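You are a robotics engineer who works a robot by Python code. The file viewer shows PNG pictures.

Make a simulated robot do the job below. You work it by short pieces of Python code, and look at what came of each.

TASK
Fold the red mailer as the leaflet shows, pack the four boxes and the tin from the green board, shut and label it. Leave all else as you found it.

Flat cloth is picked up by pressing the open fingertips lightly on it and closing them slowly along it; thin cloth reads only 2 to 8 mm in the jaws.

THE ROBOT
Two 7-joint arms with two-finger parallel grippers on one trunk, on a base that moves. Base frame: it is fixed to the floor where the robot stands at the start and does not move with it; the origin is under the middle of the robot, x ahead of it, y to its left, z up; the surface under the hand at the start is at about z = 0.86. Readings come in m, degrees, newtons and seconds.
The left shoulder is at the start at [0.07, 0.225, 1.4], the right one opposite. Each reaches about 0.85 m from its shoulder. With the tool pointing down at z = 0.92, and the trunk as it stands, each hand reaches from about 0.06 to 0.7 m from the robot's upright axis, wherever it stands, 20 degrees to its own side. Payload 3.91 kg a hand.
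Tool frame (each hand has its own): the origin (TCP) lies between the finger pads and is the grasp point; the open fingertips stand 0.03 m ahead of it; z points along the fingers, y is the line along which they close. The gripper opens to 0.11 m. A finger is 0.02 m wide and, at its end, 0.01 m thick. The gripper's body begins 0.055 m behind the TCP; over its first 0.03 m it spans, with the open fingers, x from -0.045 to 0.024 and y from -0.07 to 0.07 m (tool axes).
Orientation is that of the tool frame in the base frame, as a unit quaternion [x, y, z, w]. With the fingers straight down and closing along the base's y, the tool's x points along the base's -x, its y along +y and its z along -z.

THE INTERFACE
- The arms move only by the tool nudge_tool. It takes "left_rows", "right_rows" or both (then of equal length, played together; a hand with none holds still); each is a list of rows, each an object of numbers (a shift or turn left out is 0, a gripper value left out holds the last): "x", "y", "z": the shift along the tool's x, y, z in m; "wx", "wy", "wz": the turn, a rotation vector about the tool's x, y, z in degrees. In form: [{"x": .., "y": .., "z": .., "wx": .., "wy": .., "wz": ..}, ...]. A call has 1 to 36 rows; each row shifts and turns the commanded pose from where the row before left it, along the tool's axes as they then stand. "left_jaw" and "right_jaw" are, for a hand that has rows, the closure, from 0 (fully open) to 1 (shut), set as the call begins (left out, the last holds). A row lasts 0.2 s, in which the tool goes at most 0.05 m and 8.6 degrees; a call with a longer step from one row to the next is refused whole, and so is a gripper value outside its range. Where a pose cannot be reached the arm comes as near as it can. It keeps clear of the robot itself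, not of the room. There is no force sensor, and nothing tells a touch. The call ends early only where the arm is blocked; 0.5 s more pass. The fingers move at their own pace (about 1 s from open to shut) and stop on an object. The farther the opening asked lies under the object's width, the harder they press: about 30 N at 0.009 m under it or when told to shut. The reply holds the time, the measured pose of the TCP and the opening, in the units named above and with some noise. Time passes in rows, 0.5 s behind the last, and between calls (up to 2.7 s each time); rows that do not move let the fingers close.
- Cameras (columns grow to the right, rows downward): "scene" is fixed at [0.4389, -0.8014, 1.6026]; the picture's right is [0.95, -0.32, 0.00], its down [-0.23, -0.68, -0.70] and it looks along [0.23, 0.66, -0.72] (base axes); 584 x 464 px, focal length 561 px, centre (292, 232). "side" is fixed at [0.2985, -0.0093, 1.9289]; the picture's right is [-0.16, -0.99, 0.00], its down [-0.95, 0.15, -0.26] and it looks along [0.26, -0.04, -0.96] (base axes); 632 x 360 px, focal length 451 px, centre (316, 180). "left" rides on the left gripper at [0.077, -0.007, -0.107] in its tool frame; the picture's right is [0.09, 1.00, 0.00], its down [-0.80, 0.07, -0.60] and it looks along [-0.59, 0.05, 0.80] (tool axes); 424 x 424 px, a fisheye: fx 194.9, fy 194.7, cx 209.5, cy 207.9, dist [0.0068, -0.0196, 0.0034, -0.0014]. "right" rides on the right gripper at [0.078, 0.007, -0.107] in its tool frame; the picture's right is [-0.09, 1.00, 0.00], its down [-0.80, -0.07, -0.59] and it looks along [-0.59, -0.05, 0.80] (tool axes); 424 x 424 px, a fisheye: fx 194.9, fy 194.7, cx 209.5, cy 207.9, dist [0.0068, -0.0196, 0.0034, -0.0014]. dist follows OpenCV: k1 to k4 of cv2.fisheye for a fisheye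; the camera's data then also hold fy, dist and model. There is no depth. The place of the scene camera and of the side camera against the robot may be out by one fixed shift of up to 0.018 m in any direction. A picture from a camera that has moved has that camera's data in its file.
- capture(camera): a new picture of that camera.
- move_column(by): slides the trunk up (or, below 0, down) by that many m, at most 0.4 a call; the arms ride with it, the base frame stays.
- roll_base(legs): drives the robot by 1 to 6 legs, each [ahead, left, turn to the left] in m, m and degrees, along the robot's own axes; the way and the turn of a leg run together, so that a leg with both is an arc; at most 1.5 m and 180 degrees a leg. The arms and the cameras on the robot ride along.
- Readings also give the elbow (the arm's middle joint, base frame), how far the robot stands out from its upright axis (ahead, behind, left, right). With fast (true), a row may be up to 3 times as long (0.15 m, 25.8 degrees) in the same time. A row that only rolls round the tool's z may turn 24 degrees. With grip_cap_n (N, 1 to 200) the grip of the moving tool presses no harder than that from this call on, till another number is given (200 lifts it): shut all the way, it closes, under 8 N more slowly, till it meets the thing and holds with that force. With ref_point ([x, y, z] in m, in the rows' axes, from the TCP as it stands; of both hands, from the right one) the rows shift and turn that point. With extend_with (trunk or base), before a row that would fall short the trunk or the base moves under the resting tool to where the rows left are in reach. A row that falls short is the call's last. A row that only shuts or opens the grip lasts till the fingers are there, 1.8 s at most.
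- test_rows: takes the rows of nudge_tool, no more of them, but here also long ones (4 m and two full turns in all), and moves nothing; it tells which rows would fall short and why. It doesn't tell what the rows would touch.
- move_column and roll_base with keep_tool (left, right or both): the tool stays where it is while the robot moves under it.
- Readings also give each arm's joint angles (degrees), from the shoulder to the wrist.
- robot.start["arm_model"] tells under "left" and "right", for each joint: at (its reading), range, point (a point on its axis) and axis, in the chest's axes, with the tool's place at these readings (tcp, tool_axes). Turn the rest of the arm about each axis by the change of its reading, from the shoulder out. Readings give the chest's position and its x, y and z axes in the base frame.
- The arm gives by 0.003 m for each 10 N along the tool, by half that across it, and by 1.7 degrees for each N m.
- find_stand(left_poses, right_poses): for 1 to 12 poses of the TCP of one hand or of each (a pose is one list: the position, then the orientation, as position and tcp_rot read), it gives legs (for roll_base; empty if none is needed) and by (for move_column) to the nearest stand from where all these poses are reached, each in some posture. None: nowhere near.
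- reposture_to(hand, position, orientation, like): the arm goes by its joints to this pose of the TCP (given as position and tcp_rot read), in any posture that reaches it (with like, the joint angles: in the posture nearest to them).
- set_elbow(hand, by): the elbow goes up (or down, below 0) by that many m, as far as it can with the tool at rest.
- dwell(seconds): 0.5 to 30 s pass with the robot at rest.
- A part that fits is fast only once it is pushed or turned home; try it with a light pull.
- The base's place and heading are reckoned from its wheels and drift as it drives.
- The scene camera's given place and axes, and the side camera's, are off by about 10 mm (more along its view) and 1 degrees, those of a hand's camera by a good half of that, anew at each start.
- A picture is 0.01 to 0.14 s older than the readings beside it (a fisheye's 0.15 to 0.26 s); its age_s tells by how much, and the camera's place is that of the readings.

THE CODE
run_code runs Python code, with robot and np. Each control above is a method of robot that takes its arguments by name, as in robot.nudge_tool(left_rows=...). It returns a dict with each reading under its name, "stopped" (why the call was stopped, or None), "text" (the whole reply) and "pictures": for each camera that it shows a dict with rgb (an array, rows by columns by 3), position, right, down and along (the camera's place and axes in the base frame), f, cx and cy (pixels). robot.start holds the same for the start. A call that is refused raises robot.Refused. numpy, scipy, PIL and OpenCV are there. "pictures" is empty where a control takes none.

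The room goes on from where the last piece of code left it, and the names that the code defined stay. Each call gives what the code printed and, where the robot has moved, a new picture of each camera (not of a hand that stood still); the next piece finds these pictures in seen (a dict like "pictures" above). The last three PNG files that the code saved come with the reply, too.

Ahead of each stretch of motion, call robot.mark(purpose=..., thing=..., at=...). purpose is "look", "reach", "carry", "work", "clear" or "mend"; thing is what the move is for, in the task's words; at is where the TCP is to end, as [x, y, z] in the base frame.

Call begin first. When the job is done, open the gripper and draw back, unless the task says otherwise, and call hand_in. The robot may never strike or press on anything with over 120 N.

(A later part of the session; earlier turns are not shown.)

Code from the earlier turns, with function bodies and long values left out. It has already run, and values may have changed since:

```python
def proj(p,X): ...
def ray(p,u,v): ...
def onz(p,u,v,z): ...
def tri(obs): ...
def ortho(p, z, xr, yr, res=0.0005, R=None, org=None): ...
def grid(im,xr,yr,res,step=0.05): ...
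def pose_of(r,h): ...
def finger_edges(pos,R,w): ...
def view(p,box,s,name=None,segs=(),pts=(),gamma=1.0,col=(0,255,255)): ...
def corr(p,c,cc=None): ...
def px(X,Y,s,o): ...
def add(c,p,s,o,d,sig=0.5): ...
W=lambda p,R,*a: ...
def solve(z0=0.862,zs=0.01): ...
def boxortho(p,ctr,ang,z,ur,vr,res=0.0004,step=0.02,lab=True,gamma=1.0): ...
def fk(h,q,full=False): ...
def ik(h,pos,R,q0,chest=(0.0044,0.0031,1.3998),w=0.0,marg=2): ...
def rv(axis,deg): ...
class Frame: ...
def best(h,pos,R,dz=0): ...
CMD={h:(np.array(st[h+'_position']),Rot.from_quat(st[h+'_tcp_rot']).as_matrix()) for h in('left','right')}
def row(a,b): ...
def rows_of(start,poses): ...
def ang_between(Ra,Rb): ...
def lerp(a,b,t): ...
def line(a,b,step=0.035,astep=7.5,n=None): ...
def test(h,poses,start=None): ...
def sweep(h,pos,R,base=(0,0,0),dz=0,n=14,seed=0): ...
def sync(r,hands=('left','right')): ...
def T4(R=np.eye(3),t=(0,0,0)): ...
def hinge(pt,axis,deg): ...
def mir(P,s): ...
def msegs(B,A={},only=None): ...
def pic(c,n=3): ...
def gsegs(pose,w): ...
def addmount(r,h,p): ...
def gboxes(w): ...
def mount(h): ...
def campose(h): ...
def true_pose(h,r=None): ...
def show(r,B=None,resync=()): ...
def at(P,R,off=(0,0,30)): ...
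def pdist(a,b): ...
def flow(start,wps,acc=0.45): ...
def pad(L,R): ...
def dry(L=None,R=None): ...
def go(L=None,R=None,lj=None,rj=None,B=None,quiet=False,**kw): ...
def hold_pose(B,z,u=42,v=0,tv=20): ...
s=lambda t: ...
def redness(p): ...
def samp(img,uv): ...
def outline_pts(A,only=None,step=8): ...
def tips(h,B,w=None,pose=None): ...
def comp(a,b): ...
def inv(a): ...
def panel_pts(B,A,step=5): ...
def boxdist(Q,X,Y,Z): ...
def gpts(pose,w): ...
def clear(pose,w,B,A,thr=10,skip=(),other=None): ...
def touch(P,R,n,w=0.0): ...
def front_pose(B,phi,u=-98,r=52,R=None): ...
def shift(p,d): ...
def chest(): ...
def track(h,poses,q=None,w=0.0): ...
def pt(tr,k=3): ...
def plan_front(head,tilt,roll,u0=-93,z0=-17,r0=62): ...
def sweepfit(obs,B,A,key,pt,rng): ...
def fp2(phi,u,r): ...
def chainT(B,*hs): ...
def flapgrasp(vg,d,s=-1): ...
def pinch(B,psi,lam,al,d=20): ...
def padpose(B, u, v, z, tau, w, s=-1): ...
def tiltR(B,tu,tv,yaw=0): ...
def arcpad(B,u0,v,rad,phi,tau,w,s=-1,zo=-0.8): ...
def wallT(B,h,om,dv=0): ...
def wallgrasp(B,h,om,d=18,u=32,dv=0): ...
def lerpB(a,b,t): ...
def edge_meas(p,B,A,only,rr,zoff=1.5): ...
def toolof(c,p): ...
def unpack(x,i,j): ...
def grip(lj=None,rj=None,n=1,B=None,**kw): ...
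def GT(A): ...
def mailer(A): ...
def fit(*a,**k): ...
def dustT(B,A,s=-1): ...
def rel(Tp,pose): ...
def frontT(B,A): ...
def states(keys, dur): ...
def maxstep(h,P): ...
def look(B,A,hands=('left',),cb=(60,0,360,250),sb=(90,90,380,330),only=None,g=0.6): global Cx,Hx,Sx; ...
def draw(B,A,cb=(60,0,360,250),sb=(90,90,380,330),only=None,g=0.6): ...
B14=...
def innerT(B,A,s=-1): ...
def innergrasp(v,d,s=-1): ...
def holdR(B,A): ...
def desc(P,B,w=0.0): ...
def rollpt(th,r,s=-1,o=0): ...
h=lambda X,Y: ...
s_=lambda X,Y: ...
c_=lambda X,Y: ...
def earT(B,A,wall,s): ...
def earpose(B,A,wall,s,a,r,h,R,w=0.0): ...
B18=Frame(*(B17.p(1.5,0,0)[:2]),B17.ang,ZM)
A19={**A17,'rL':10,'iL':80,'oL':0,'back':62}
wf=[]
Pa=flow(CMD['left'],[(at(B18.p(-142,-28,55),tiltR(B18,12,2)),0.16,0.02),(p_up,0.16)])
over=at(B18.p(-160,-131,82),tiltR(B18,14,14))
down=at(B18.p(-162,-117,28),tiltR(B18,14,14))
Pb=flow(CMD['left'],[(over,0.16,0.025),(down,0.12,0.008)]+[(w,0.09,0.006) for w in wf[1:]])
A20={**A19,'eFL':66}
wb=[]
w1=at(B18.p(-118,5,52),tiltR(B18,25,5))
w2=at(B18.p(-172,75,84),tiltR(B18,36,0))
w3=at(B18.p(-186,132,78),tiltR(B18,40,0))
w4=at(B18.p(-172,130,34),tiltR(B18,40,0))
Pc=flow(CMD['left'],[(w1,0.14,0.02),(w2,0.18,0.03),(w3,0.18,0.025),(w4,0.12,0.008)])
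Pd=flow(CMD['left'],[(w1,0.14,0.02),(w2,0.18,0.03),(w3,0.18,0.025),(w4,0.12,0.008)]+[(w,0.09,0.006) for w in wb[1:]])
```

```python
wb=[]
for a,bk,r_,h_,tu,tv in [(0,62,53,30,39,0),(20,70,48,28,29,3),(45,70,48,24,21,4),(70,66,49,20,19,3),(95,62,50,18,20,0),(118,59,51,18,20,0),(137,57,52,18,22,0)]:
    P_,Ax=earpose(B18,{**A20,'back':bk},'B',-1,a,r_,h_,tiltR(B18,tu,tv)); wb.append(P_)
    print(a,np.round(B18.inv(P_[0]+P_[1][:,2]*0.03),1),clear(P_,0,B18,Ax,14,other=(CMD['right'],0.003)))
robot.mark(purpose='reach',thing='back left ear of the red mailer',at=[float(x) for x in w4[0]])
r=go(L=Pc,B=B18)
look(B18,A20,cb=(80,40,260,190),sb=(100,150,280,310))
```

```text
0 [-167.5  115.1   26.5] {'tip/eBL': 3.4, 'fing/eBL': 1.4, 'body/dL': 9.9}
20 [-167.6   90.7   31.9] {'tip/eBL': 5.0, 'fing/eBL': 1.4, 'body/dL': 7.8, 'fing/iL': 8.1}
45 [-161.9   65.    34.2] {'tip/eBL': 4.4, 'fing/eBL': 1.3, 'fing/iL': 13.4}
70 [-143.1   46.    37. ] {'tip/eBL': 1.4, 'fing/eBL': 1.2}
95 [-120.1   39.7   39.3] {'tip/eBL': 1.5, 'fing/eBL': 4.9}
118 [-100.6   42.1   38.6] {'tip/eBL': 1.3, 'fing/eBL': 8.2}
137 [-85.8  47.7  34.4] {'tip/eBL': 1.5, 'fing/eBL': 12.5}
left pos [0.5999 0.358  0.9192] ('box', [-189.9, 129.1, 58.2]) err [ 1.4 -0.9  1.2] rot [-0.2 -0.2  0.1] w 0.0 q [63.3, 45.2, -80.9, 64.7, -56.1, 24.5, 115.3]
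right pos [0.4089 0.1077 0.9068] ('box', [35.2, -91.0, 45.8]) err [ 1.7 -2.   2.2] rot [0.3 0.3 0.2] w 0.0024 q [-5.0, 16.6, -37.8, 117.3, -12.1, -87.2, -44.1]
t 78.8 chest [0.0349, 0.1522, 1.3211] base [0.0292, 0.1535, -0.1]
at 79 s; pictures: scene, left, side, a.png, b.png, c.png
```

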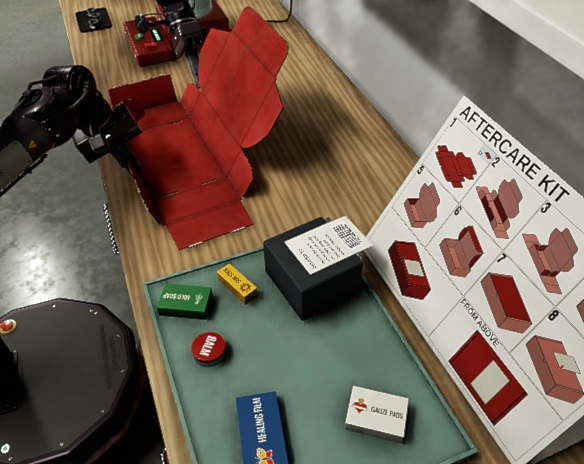

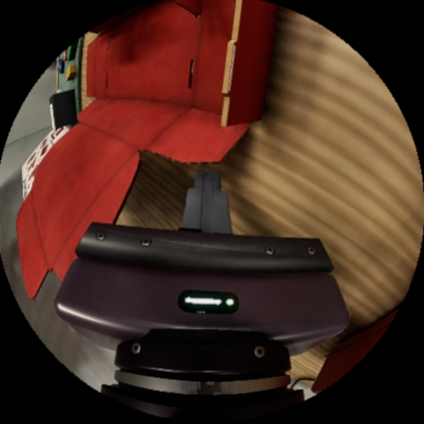

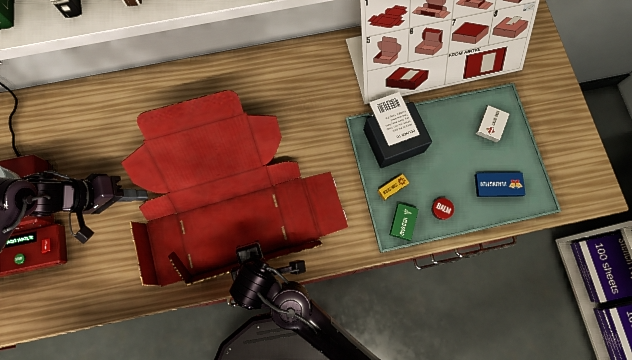

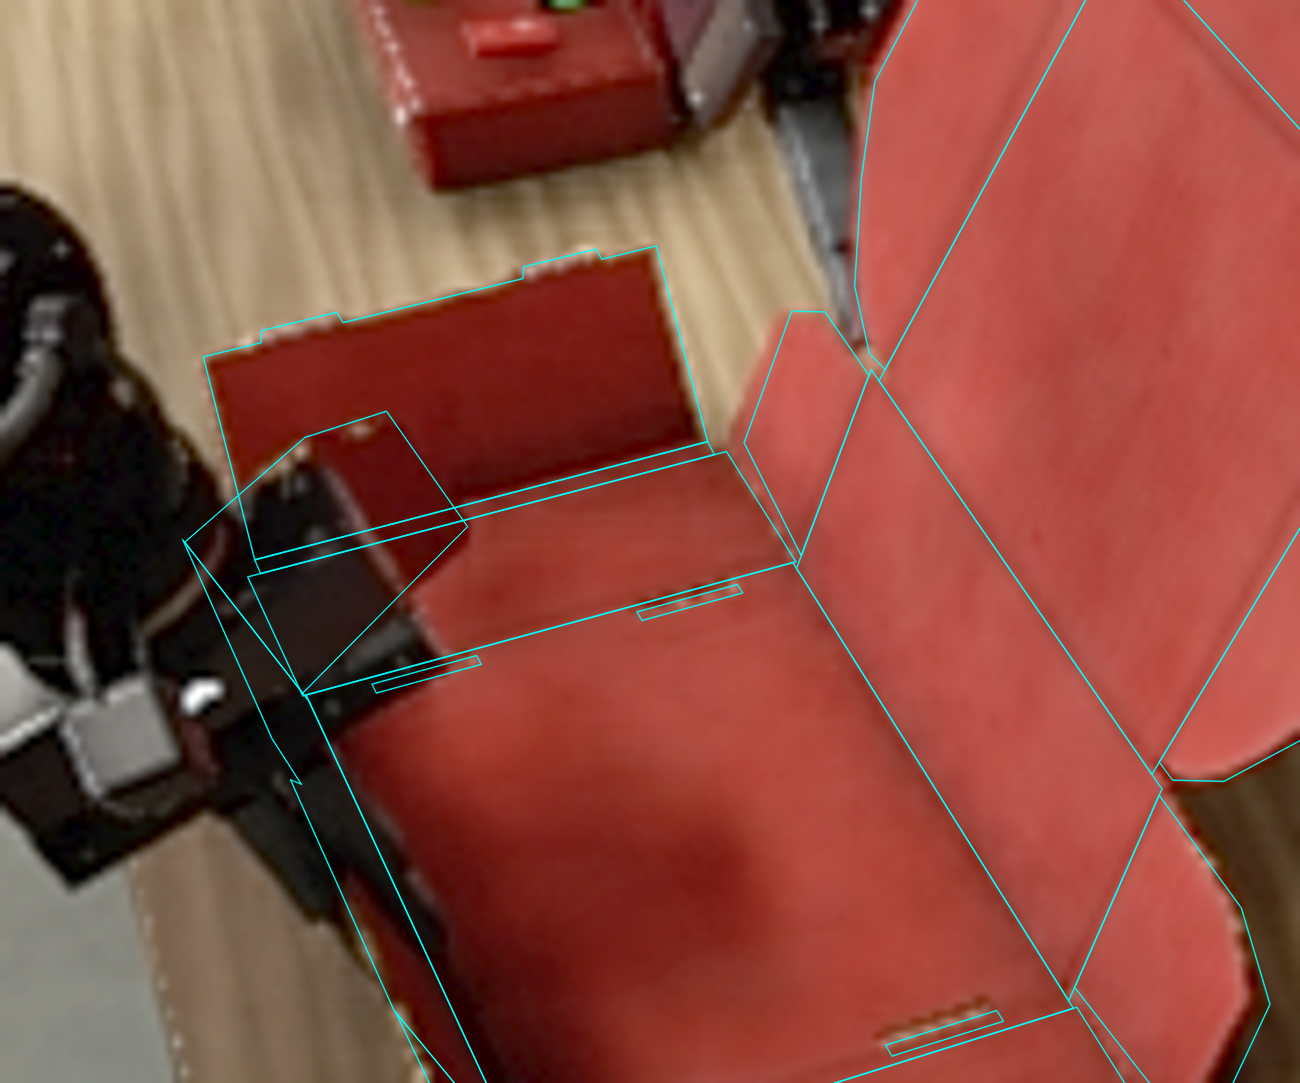

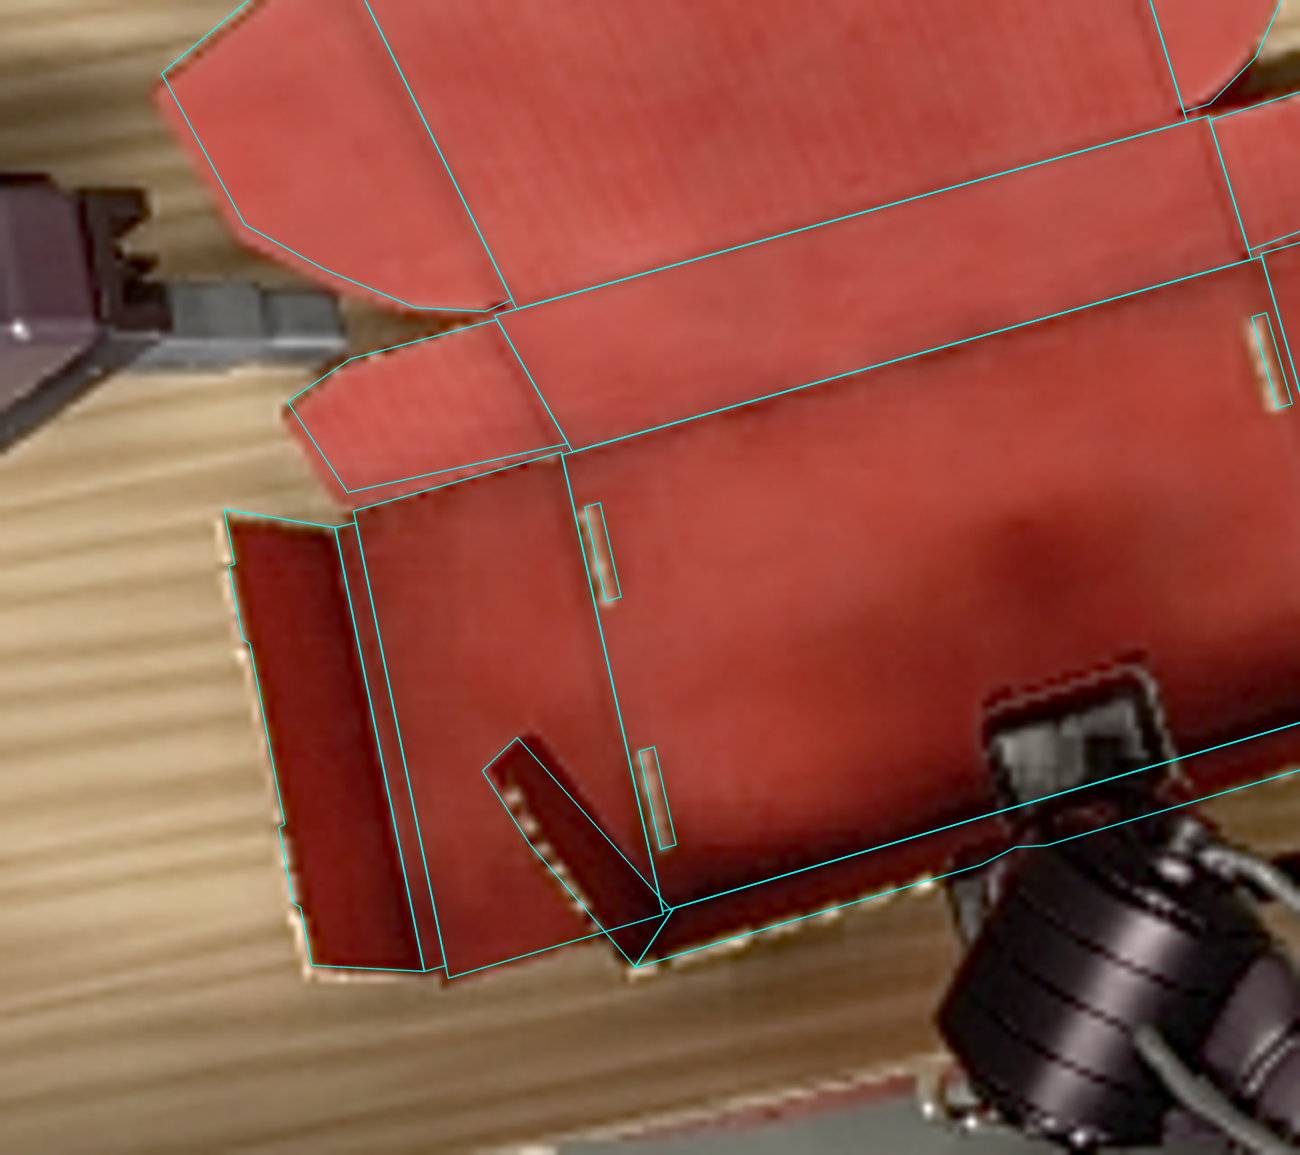

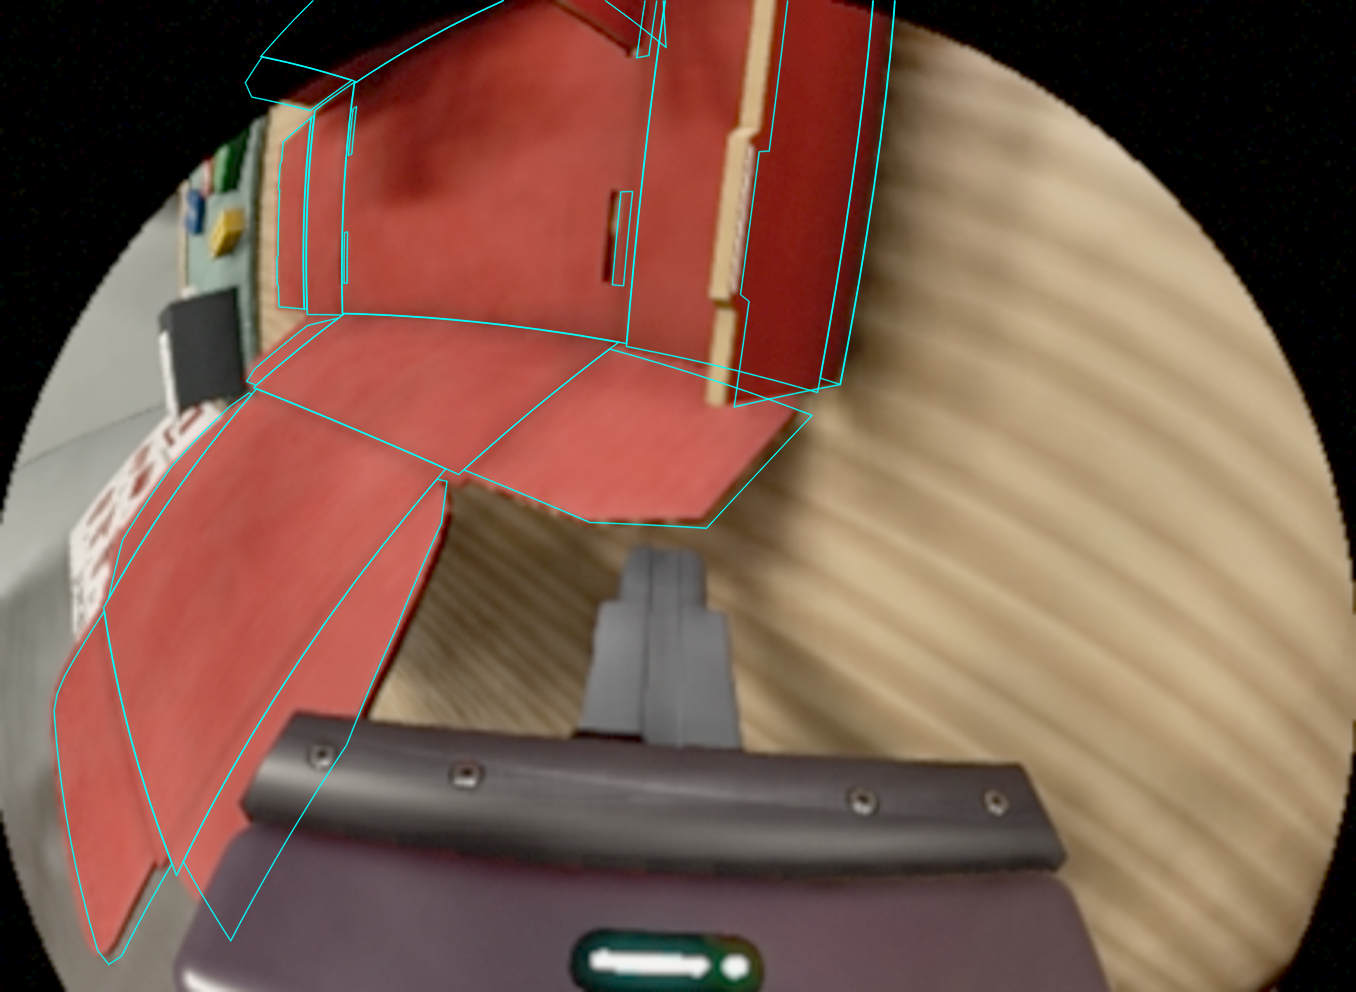

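```python
A20['eFL']=68
Pd=flow(CMD['left'],[(w,0.085,0.006) for w in wb[1:]])
robot.mark(purpose='work',thing='back left ear of the red mailer',at=[float(x) for x in Pd[-1][0]])
r=go(L=Pd,B=B18)
look(B18,{**A20,'eBL':137,'back':57},cb=(80,40,260,190),sb=(100,150,280,310))
```

```text
left pos [0.5295 0.2562 0.9249] ('box', [-97.5, 46.8, 63.9]) err [-0.5 -0.9  1.7] rot [ 0. -0.  0.] w 0.0 q [65.3, 41.1, -82.7, 90.0, -62.8, -4.6, 139.6]
right pos [0.4089 0.1067 0.9072] ('box', [36.1, -91.1, 46.2]) err [ 2.7 -2.2  2.6] rot [ 0.3  0.3 -0.1] w 0.0024 q [-4.8, 16.5, -37.8, 117.7, -11.9, -87.8, -43.9]
t 82.2 chest [0.0341, 0.1515, 1.3177] base [0.0292, 0.1534, -0.1]
at 82 s; pictures: scene, left, side, a.png, b.png, c.png
```

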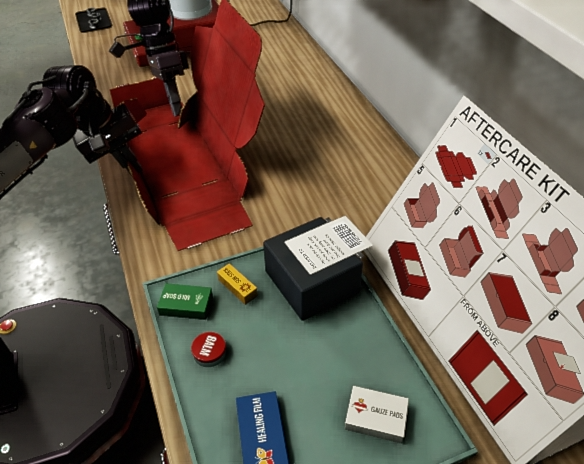

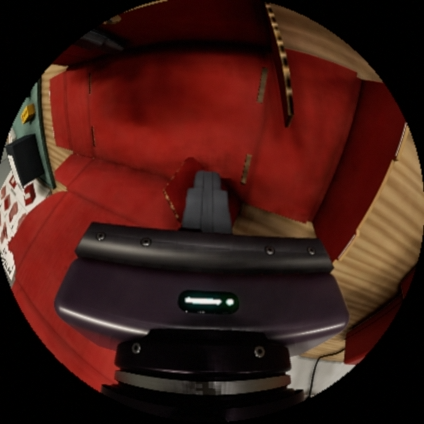

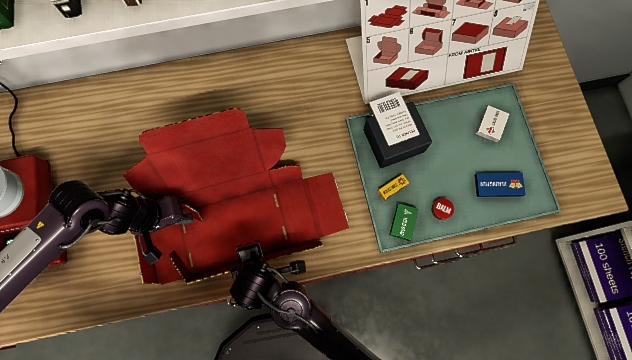

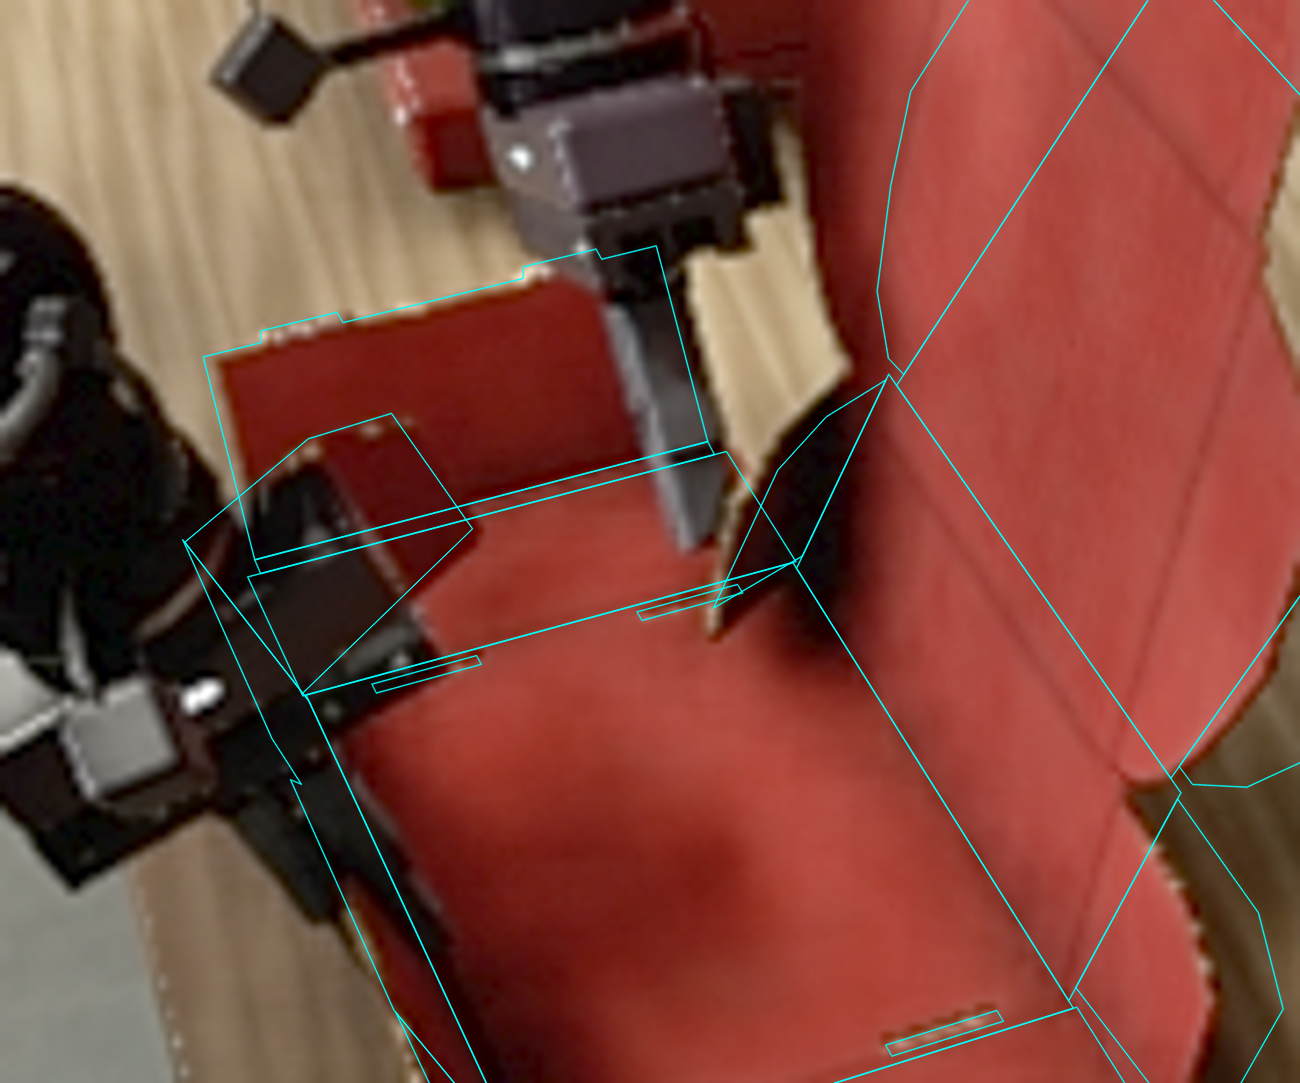

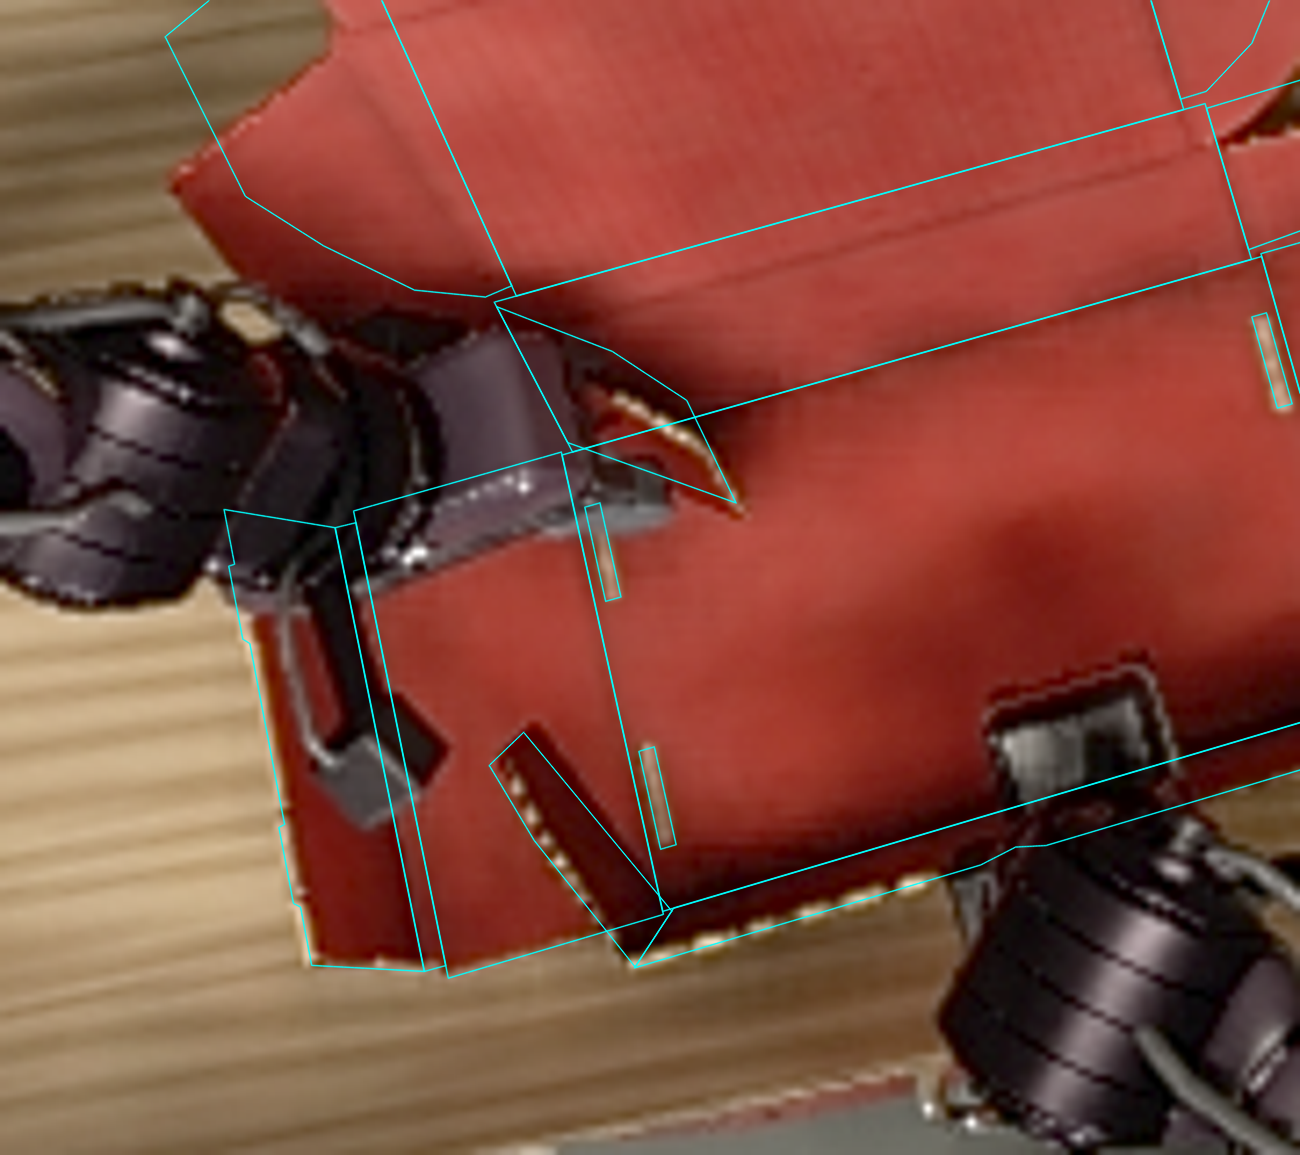

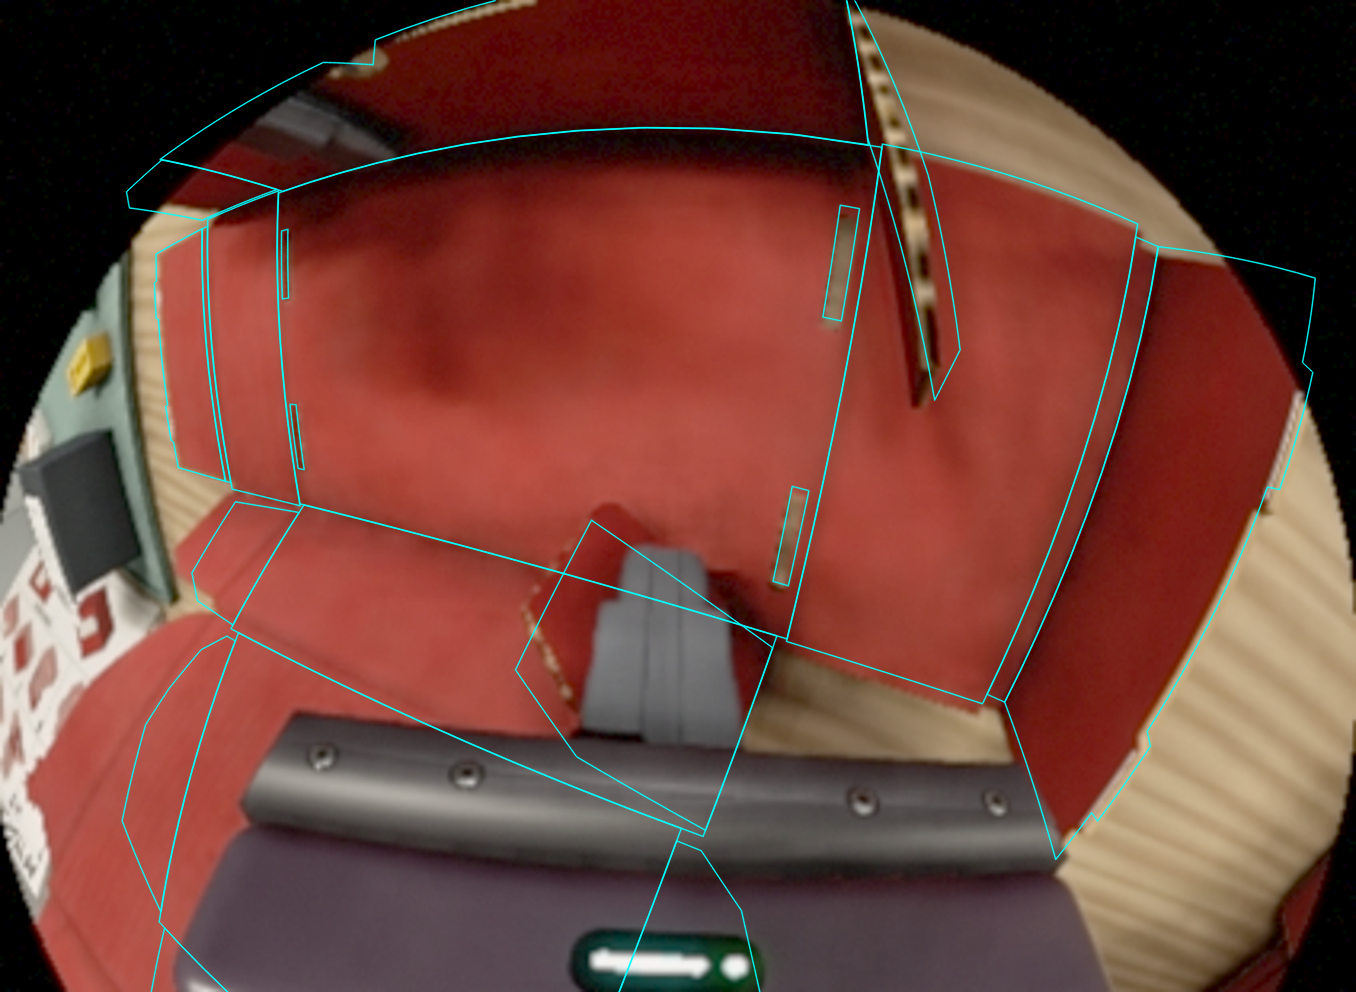

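```python
W2=0.092
def sidepose(B,A,v,sl,tau,w,s=-1,gap=0.0):
    """outer pad carries the side wall: at its top corner while the wall is flatter than the pad, then with the pad's tip"""
    n='L' if s<0 else 'R'; o=np.radians(A.get('o'+n,0)); t=np.radians(tau)
    if o<np.pi/2-t:
        x=75.5*np.cos(o)+1.5*np.sin(o)-sl*np.sin(t); z=75.5*np.sin(o)-1.5*np.cos(o)-sl*np.cos(t)
    else:
        x=(75.5-sl)*np.cos(o)+(1.5+gap)*np.sin(o); z=(75.5-sl)*np.sin(o)-(1.5+gap)*np.cos(o)
    loc=padpose(B,s*(118+x),v,z,tau,w,s); G=chainT(B,GT({k:A.get(k,0) for k in('pitch','roll')}|{'h':max(0,A.get('h',0))}))
    return comp(G,comp(inv((B.o,B.M)),loc))
def tipuvz(p,B): return np.round(B.inv(p[0]+p[1][:,2]*0.03))
def chk(P,B,As,w0,w1,thr=8,other=None,skip=()):
    for i,p in enumerate(P):
        A=As[min(i,len(As)-1)] if isinstance(As,list) else As; out={}
        for dl in(0.15,0.75):
            w=w0+np.sign(w1-w0)*min(abs(w1-w0),max(0,(0.2*(i+1)-dl))*0.11)
            ot=None if other is None else (other[0][min(i,len(other[0])-1)],other[1])
            for k,v in clear(p,w,B,A,thr,skip=skip,other=ot).items(): out[k]=min(v,out.get(k,99))
        print(i,tipuvz(p,B),out)
A21={**A20,'eBL':69,'back':62,'front':72,'h':-1.5}
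AL={**A21,'h':24,'pitch':-9.1,'front':62,'back':59}
keys=[(0,B14,{**AL,'oL':0,'v':-45,'sl':15}),(1,B14,{**AL,'h':11,'pitch':-4.3,'front':66.5,'oL':14,'v':-45,'sl':15}),(2,B14,{**A21,'h':-1.5,'pitch':0,'front':71,'oL':29,'v':-45,'sl':15}),
      (3,B14,{**A21,'h':-3,'pitch':0,'front':71,'oL':47,'v':-41,'sl':19}),(4.2,B14,{**A21,'h':-3,'pitch':0,'front':73,'oL':70,'v':-31,'sl':22,'eFL':82,'eBL':78}),(5.4,B14,{**A21,'h':-2,'pitch':0,'front':86,'oL':89,'v':-22,'sl':23,'eFL':90,'eBL':90})]
ST=states(keys,2.6)
Pl3=[sidepose(B,A,A['v'],A['sl'],46,W2) for B,A in ST]; Pr3=[holdR(B,A) for B,A in ST]
g0=sidepose(B14,keys[0][2],-45,15,46,W2); print(tips('left',B14,W2,g0).round(1))
wa=at(B18.p(-112,15,68),tiltR(B18,28,0)); wb_=padpose(B14,-215,-35,104,42,W2); wc=padpose(B14,-222,-45,50,46,W2); wd=padpose(B14,-205,-45,7.5,46,W2)
Pl2_=flow(CMD['left'],[(wa,0.18,0.02),(wb_,0.2,0.025),(wc,0.16,0.02),(wd,0.12,0.008),(g0,0.06)])
n=len(Pl2_); up=states([(0,B14,{**A21,'pitch':0}),(1,B14,AL)],0.8); As=[A21]*(n-7)+[a for b,a in up]+[AL]*3
Pr2_=[holdR(B14,a) for a in As]; print(pdist(Pr2_[0],CMD['right']))
chk(Pl2_,B14,As,0,W2,10,other=(Pr2_,0.003)); print(); chk(Pl3,B14,[a for b,a in ST],W2,W2,10,other=(Pr3,0.003))
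pt(track('left',Pl2_+Pl3),3); pt(track('right',Pr2_+Pr3),6)
```

```text
[[-112.5  -25.9   77.5]
 [-112.5  -45.7   80.6]
 [-118.8  -26.9   71.1]
 [-118.8  -46.7   74.3]
 [-182.7  -37.4    5.7]
 [-182.7  -57.1    8.9]
 [-189.   -38.4   -0.6]
 [-189.   -58.2    2.5]]
5.4789003567425995e-17
0 [-89.  40.  44.] {}
1 [-104.   22.   63.] {'tip/eBL': 8.2, 'fing/eBL': 4.7}
2 [-126.    4.   85.] {}
3 [-150.  -13.  107.] {}
4 [-175.  -31.  126.] {}
5 [-187.  -41.  103.] {}
6 [-186.  -45.   76.] {'tip/iL': 9.9}
7 [-178.  -45.   54.] {'tip/eFL': 9.1}
8 [-170.  -45.   41.] {'tip/eFL': -3.4, 'fing/eFL': 9.8, 'tip/table': 1.0}
9 [-165.  -44.   40.] {'tip/eFL': -4.2, 'fing/eFL': 2.2, 'tip/table': 0.5}
10 [-160.  -43.   40.] {'tip/eFL': -4.3, 'fing/eFL': -1.5, 'tip/rL': 8.4, 'tip/iL': 8.4, 'tip/table': 0.2}
11 [-155.  -43.   40.] {'tip/eFL': -1.2, 'fing/eFL': -4.3, 'tip/oL': 8.8, 'tip/rL': 5.2, 'tip/iL': 5.2, 'fing/iL': 9.5, 'tip/table': -0.1}
12 [-151.  -42.   40.] {'tip/eFL': 2.1, 'fing/eFL': -2.5, 'tip/oL': 5.9, 'tip/rL': 2.3, 'fing/rL': 6.1, 'tip/iL': 2.3, 'fing/iL': 5.4, 'tip/table': -0.3}

0 [-151.  -42.   41.] {'tip/eFL': 3.8, 'fing/eFL': -0.7, 'tip/oL': 5.8, 'tip/rL': 2.3, 'fing/rL': 6.1, 'tip/iL': 2.3, 'fing/iL': 5.6, 'tip/table': 0.6}
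1 [-150.  -42.   44.] {'tip/eFL': 3.5, 'fing/eFL': 3.7, 'tip/oL': 5.4, 'tip/rL': 2.5, 'fing/rL': 6.4, 'tip/iL': 2.5, 'fing/iL': 6.1, 'tip/table': 3.7}
2 [-149.  -42.   48.] {'tip/oL': 4.8, 'tip/rL': 2.6, 'fing/rL': 6.7, 'tip/iL': 2.6, 'fing/iL': 6.7, 'tip/table': 8.0}
3 [-146.  -44.   51.] {'tip/oL': 4.1, 'tip/rL': 2.7, 'fing/rL': 7.0, 'tip/iL': 2.7, 'fing/iL': 7.0}
4 [-142.  -45.   57.] {'tip/oL': 2.3, 'tip/rL': 1.7, 'fing/rL': 8.0, 'tip/iL': 1.7, 'fing/iL': 8.0}
5 [-136.  -44.   66.] {'tip/oL': 0.5, 'tip/rL': 0.5, 'fing/rL': 7.7, 'tip/iL': 0.9, 'fing/iL': 7.7}
6 [-127.  -41.   73.] {'tip/oL': -0.5, 'tip/rL': -0.2, 'fing/rL': 6.1, 'tip/iL': 1.1, 'fing/iL': 6.1}
7 [-119.  -38.   78.] {'tip/oL': 0.1, 'tip/rL': 1.9, 'fing/rL': 6.8, 'tip/iL': 4.3, 'fing/iL': 6.8}
8 [-110.  -33.   81.] {'tip/oL': 0.7, 'tip/rL': 4.4, 'fing/rL': 9.5, 'tip/iL': 7.8, 'fing/iL': 9.5}
9 [-103.  -29.   84.] {'tip/oL': 0.7, 'tip/rL': 6.7}
10 [-95. -26.  85.] {'tip/eFL': 9.8, 'tip/oL': 1.4, 'tip/rL': 8.9}
11 [-90. -23.  85.] {'tip/eFL': 7.0, 'tip/oL': 2.0}
12 [-88. -22.  86.] {'tip/eFL': 5.9, 'tip/oL': 2.1}
   [65, 44, -82, 92, -62, -3, 139] 0.0 0.0
   [60, 69, -76, 112, -54, 10, 137] 0.0 0.0
   [51, 79, -80, 112, -39, 21, 127] 0.0 0.0
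   [50, 71, -82, 106, -38, 20, 128] 0.0 0.0
   [51, 67, -82, 102, -43, 22, 132] 0.0 0.0
   [51, 70, -82, 106, -40, 19, 130] 0.0 0.0
   [51, 71, -81, 112, -37, 14, 131] 0.0 0.0
   [53, 68, -80, 112, -39, 12, 134] 0.0 0.0
   [54, 64, -79, 110, -41, 11, 136] 0.0 0.0
   [55, 64, -79, 110, -41, 11, 136] 0.0 0.0
   [-4, 15, -38, 116, -12, -88, -44] 0.0 0.0
   [-4, 15, -38, 117, -12, -89, -44] 0.0 0.0
   [-4, 15, -37, 120, -12, -92, -45] 0.0 0.0
   [-3, 17, -39, 116, -12, -87, -43] 0.0 0.0
   [-3, 1, -28, 109, -13, -101, -56] 0.0 0.0
   [-3, -1, -27, 108, -13, -102, -57] 0.0 0.0
at 82 s; pictures: none, as the robot has not moved
```

```python
W2=0.11
keys=[(0,B14,{**AL,'oL':0,'v':-43,'sl':15,'tau':54}),(1,B14,{**AL,'h':11,'pitch':-4.3,'front':66.5,'oL':14,'v':-43,'sl':15,'tau':53}),(2,B14,{**A21,'h':-1.5,'pitch':0,'front':71,'oL':29,'v':-43,'sl':15,'tau':51}),
      (3,B14,{**A21,'h':-3,'pitch':0,'front':71,'oL':47,'v':-40,'sl':19,'tau':48}),(4.2,B14,{**A21,'h':-3,'pitch':0,'front':73,'oL':70,'v':-31,'sl':22,'eFL':82,'eBL':78,'tau':46}),(5.4,B14,{**A21,'h':-2,'pitch':0,'front':85,'oL':88,'v':-22,'sl':23,'eFL':90,'eBL':90,'tau':45})]
ST=states(keys,2.6)
Pl3=[sidepose(B,A,A['v'],A['sl'],A['tau'],W2) for B,A in ST]; Pr3=[holdR(B,A) for B,A in ST]
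g0=sidepose(B14,keys[0][2],-43,15,54,W2); print(tips('left',B14,W2,g0).round(1))
wa=at(B18.p(-114,13,72),tiltR(B18,30,0)); wb_=padpose(B14,-215,-33,104,47,W2); wc=padpose(B14,-222,-45,50,53,W2); wd=padpose(B14,-204,-46,10,54,W2)
Pl2_=flow(CMD['left'],[(wa,0.18,0.02),(wb_,0.2,0.025),(wc,0.16,0.02),(wd,0.12,0.008),(g0,0.08)])
n=len(Pl2_); As=[A21]*(n-6)+[a for b,a in up]+[AL]*2
Pr2_=[holdR(B14,a) for a in As]
chk(Pl2_,B14,As,0,W2,10,other=(Pr2_,0.003)); print(); chk(Pl3,B14,[a for b,a in ST],W2,W2,10,other=(Pr3,0.003))
pt(track('left',Pl2_+Pl3),3); print(dry(L=Pl2_+Pl3,R=Pr2_+Pr3)); print(RM['right'] if 'RM' in globals() else [ (j['range']) for j in robot.start['arm_model']['right']['joints']] if 'joints' in robot.start['arm_model']['right'] else robot.start['arm_model']['right'].keys())
```

```text
[[-111.4  -19.9  102.1]
 [-111.4  -39.7  105.2]
 [-116.7  -21.1   94.9]
 [-116.7  -40.8   98. ]
 [-181.4  -35.2    7. ]
 [-181.4  -54.9   10.2]
 [-186.7  -36.3   -0.2]
 [-186.7  -56.1    3. ]]
0 [-89.  40.  44.] {}
1 [-104.   22.   64.] {'tip/eBL': 8.1, 'fing/eBL': 4.8}
2 [-124.    5.   87.] {}
3 [-147.  -12.  112.] {}
4 [-171.  -28.  134.] {}
5 [-184.  -40.  116.] {}
6 [-185.  -45.   90.] {'tip/iL': 3.9}
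7 [-178.  -46.   68.] {'tip/iL': 8.5}
8 [-168.  -45.   54.] {'tip/eFL': 7.2, 'tip/rL': 9.2, 'tip/iL': 9.2, 'tip/table': 2.4}
9 [-161.  -42.   54.] {'tip/eFL': 4.5, 'tip/rL': 8.7, 'tip/iL': 8.7, 'tip/table': 1.5}
10 [-155.  -40.   53.] {'tip/eFL': 9.9, 'tip/oL': 8.2, 'tip/rL': 5.3, 'tip/iL': 5.3, 'tip/table': 0.7, 'fing/table': 9.5}
11 [-149.  -38.   53.] {'tip/oL': 5.3, 'tip/rL': 2.5, 'fing/rL': 6.4, 'tip/iL': 2.5, 'fing/iL': 6.3, 'tip/table': 0.1, 'fing/table': 8.9}

0 [-149.  -38.   53.] {'tip/oL': 5.2, 'tip/rL': 2.5, 'fing/rL': 6.5, 'tip/iL': 2.5, 'fing/iL': 6.4, 'tip/table': 1.1, 'fing/table': 9.9}
1 [-148.  -38.   56.] {'tip/oL': 4.8, 'tip/rL': 2.6, 'fing/rL': 6.7, 'tip/iL': 2.6, 'fing/iL': 6.7, 'tip/table': 4.2}
2 [-147.  -39.   60.] {'tip/oL': 4.1, 'tip/rL': 2.7, 'fing/rL': 7.0, 'tip/iL': 2.7, 'fing/iL': 7.0, 'tip/table': 8.6}
3 [-143.  -41.   63.] {'tip/oL': 3.5, 'tip/rL': 2.7, 'fing/rL': 7.3, 'tip/iL': 2.7, 'fing/iL': 7.3}
4 [-139.  -43.   68.] {'tip/oL': 1.7, 'tip/rL': 1.6, 'fing/rL': 8.1, 'tip/iL': 1.6, 'fing/iL': 8.1}
5 [-131.  -42.   75.] {'tip/oL': 0.0, 'tip/rL': 0.0, 'fing/rL': 7.7, 'tip/iL': 0.7, 'fing/iL': 7.7}
6 [-122.  -40.   81.] {'tip/oL': -0.4, 'tip/rL': 0.1, 'fing/rL': 6.3, 'tip/iL': 1.7, 'fing/iL': 6.3}
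7 [-113.  -37.   85.] {'tip/oL': 0.1, 'tip/rL': 2.2, 'fing/rL': 7.1, 'tip/iL': 4.7, 'fing/iL': 7.1}
8 [-104.  -33.   88.] {'tip/oL': 0.7, 'tip/rL': 4.5, 'fing/rL': 9.6, 'tip/iL': 7.9, 'fing/iL': 9.6}
9 [-96. -29.  90.] {'tip/oL': 0.7, 'tip/rL': 6.6}
10 [-89. -26.  91.] {'tip/oL': 1.3, 'tip/rL': 8.7}
11 [-84. -23.  91.] {'tip/eFL': 7.7, 'tip/oL': 1.9}
12 [-82. -22.  91.] {'tip/eFL': 6.9, 'tip/oL': 2.1}
   [65, 44, -82, 92, -62, -3, 139] 0.0 0.0
   [59, 70, -76, 112, -51, 13, 136] 0.0 0.0
   [49, 80, -80, 111, -33, 28, 127] 0.0 0.0
   [48, 72, -82, 104, -33, 28, 128] 0.0 0.0
   [49, 69, -82, 101, -36, 29, 131] 0.0 0.0
   [49, 72, -82, 108, -33, 23, 129] 0.0 0.0
   [52, 71, -80, 113, -37, 15, 133] 0.0 0.0
   [55, 66, -79, 112, -41, 11, 137] 0.0 0.0
   [56, 63, -79, 111, -42, 9, 138] 0.0 0.0
   [56, 63, -79, 111, -42, 9, 138] 0.0 0.0
every row is in reach
dict_keys(['at', 'range', 'point', 'axis', 'slides', 'tcp', 'tool_axes'])
at 82 s; pictures: scene, side
```

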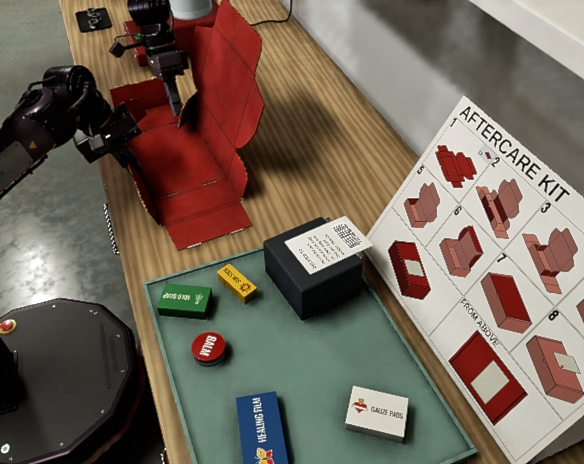

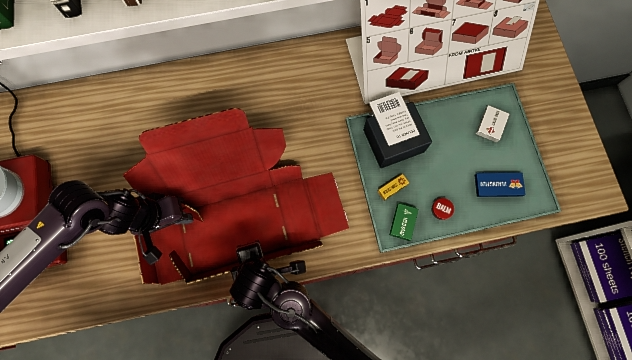

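```python
AL.update(h=26,pitch=-9.8,front=61.5)
keys[0]=(0,B14,{**AL,'oL':0,'v':-43,'sl':15,'tau':54}); keys[1]=(1,B14,{**AL,'h':12,'pitch':-4.6,'front':66.3,'oL':14,'v':-43,'sl':15,'tau':53})
g0=sidepose(B14,keys[0][2],-43,15,54,W2); wc=padpose(B14,-224,-45,50,53,W2); wd=padpose(B14,-204,-46,11.5,54,W2)
Pl2_=flow(CMD['left'],[(wa,0.18,0.02),(wb_,0.2,0.025),(wc,0.16,0.02),(wd,0.12,0.008),(g0,0.08)])
up=states([(0,B14,{**A21,'pitch':0}),(1,B14,AL)],0.8); n=len(Pl2_); As=[A21]*(n-7)+[a for b,a in up]+[AL]*3; Pr2_=[holdR(B14,a) for a in As]
robot.mark(purpose='reach',thing='left side wall of the red mailer',at=[float(x) for x in g0[0]])
r=go(L=Pl2_,R=Pr2_,lj=0,B=B14)
look(B14,AL,cb=(80,40,260,190),sb=(100,150,280,310))
```

```text
left pos [0.4363 0.3259 0.9322] ('box', [-174.6, -34.6, 71.2]) err [-1.3  0.1 -0.2] rot [0.2 0.1 0.1] w 0.1098 q [46.8, 68.9, -78.7, 101.5, -38.0, 29.0, 131.2]
right pos [0.4089 0.1085 0.9306] ('box', [37.3, -90.3, 69.6]) err [ 0.9 -1.4 -1.3] rot [0.1 0.1 0.2] w 0.0024 q [-4.9, 15.3, -36.7, 120.8, -12.6, -91.3, -45.0]
t 85.1 chest [0.0349, 0.1521, 1.32] base [0.0292, 0.1534, -0.1]
at 85 s; pictures: scene, right, left, side, a.png, b.png, c.png
```

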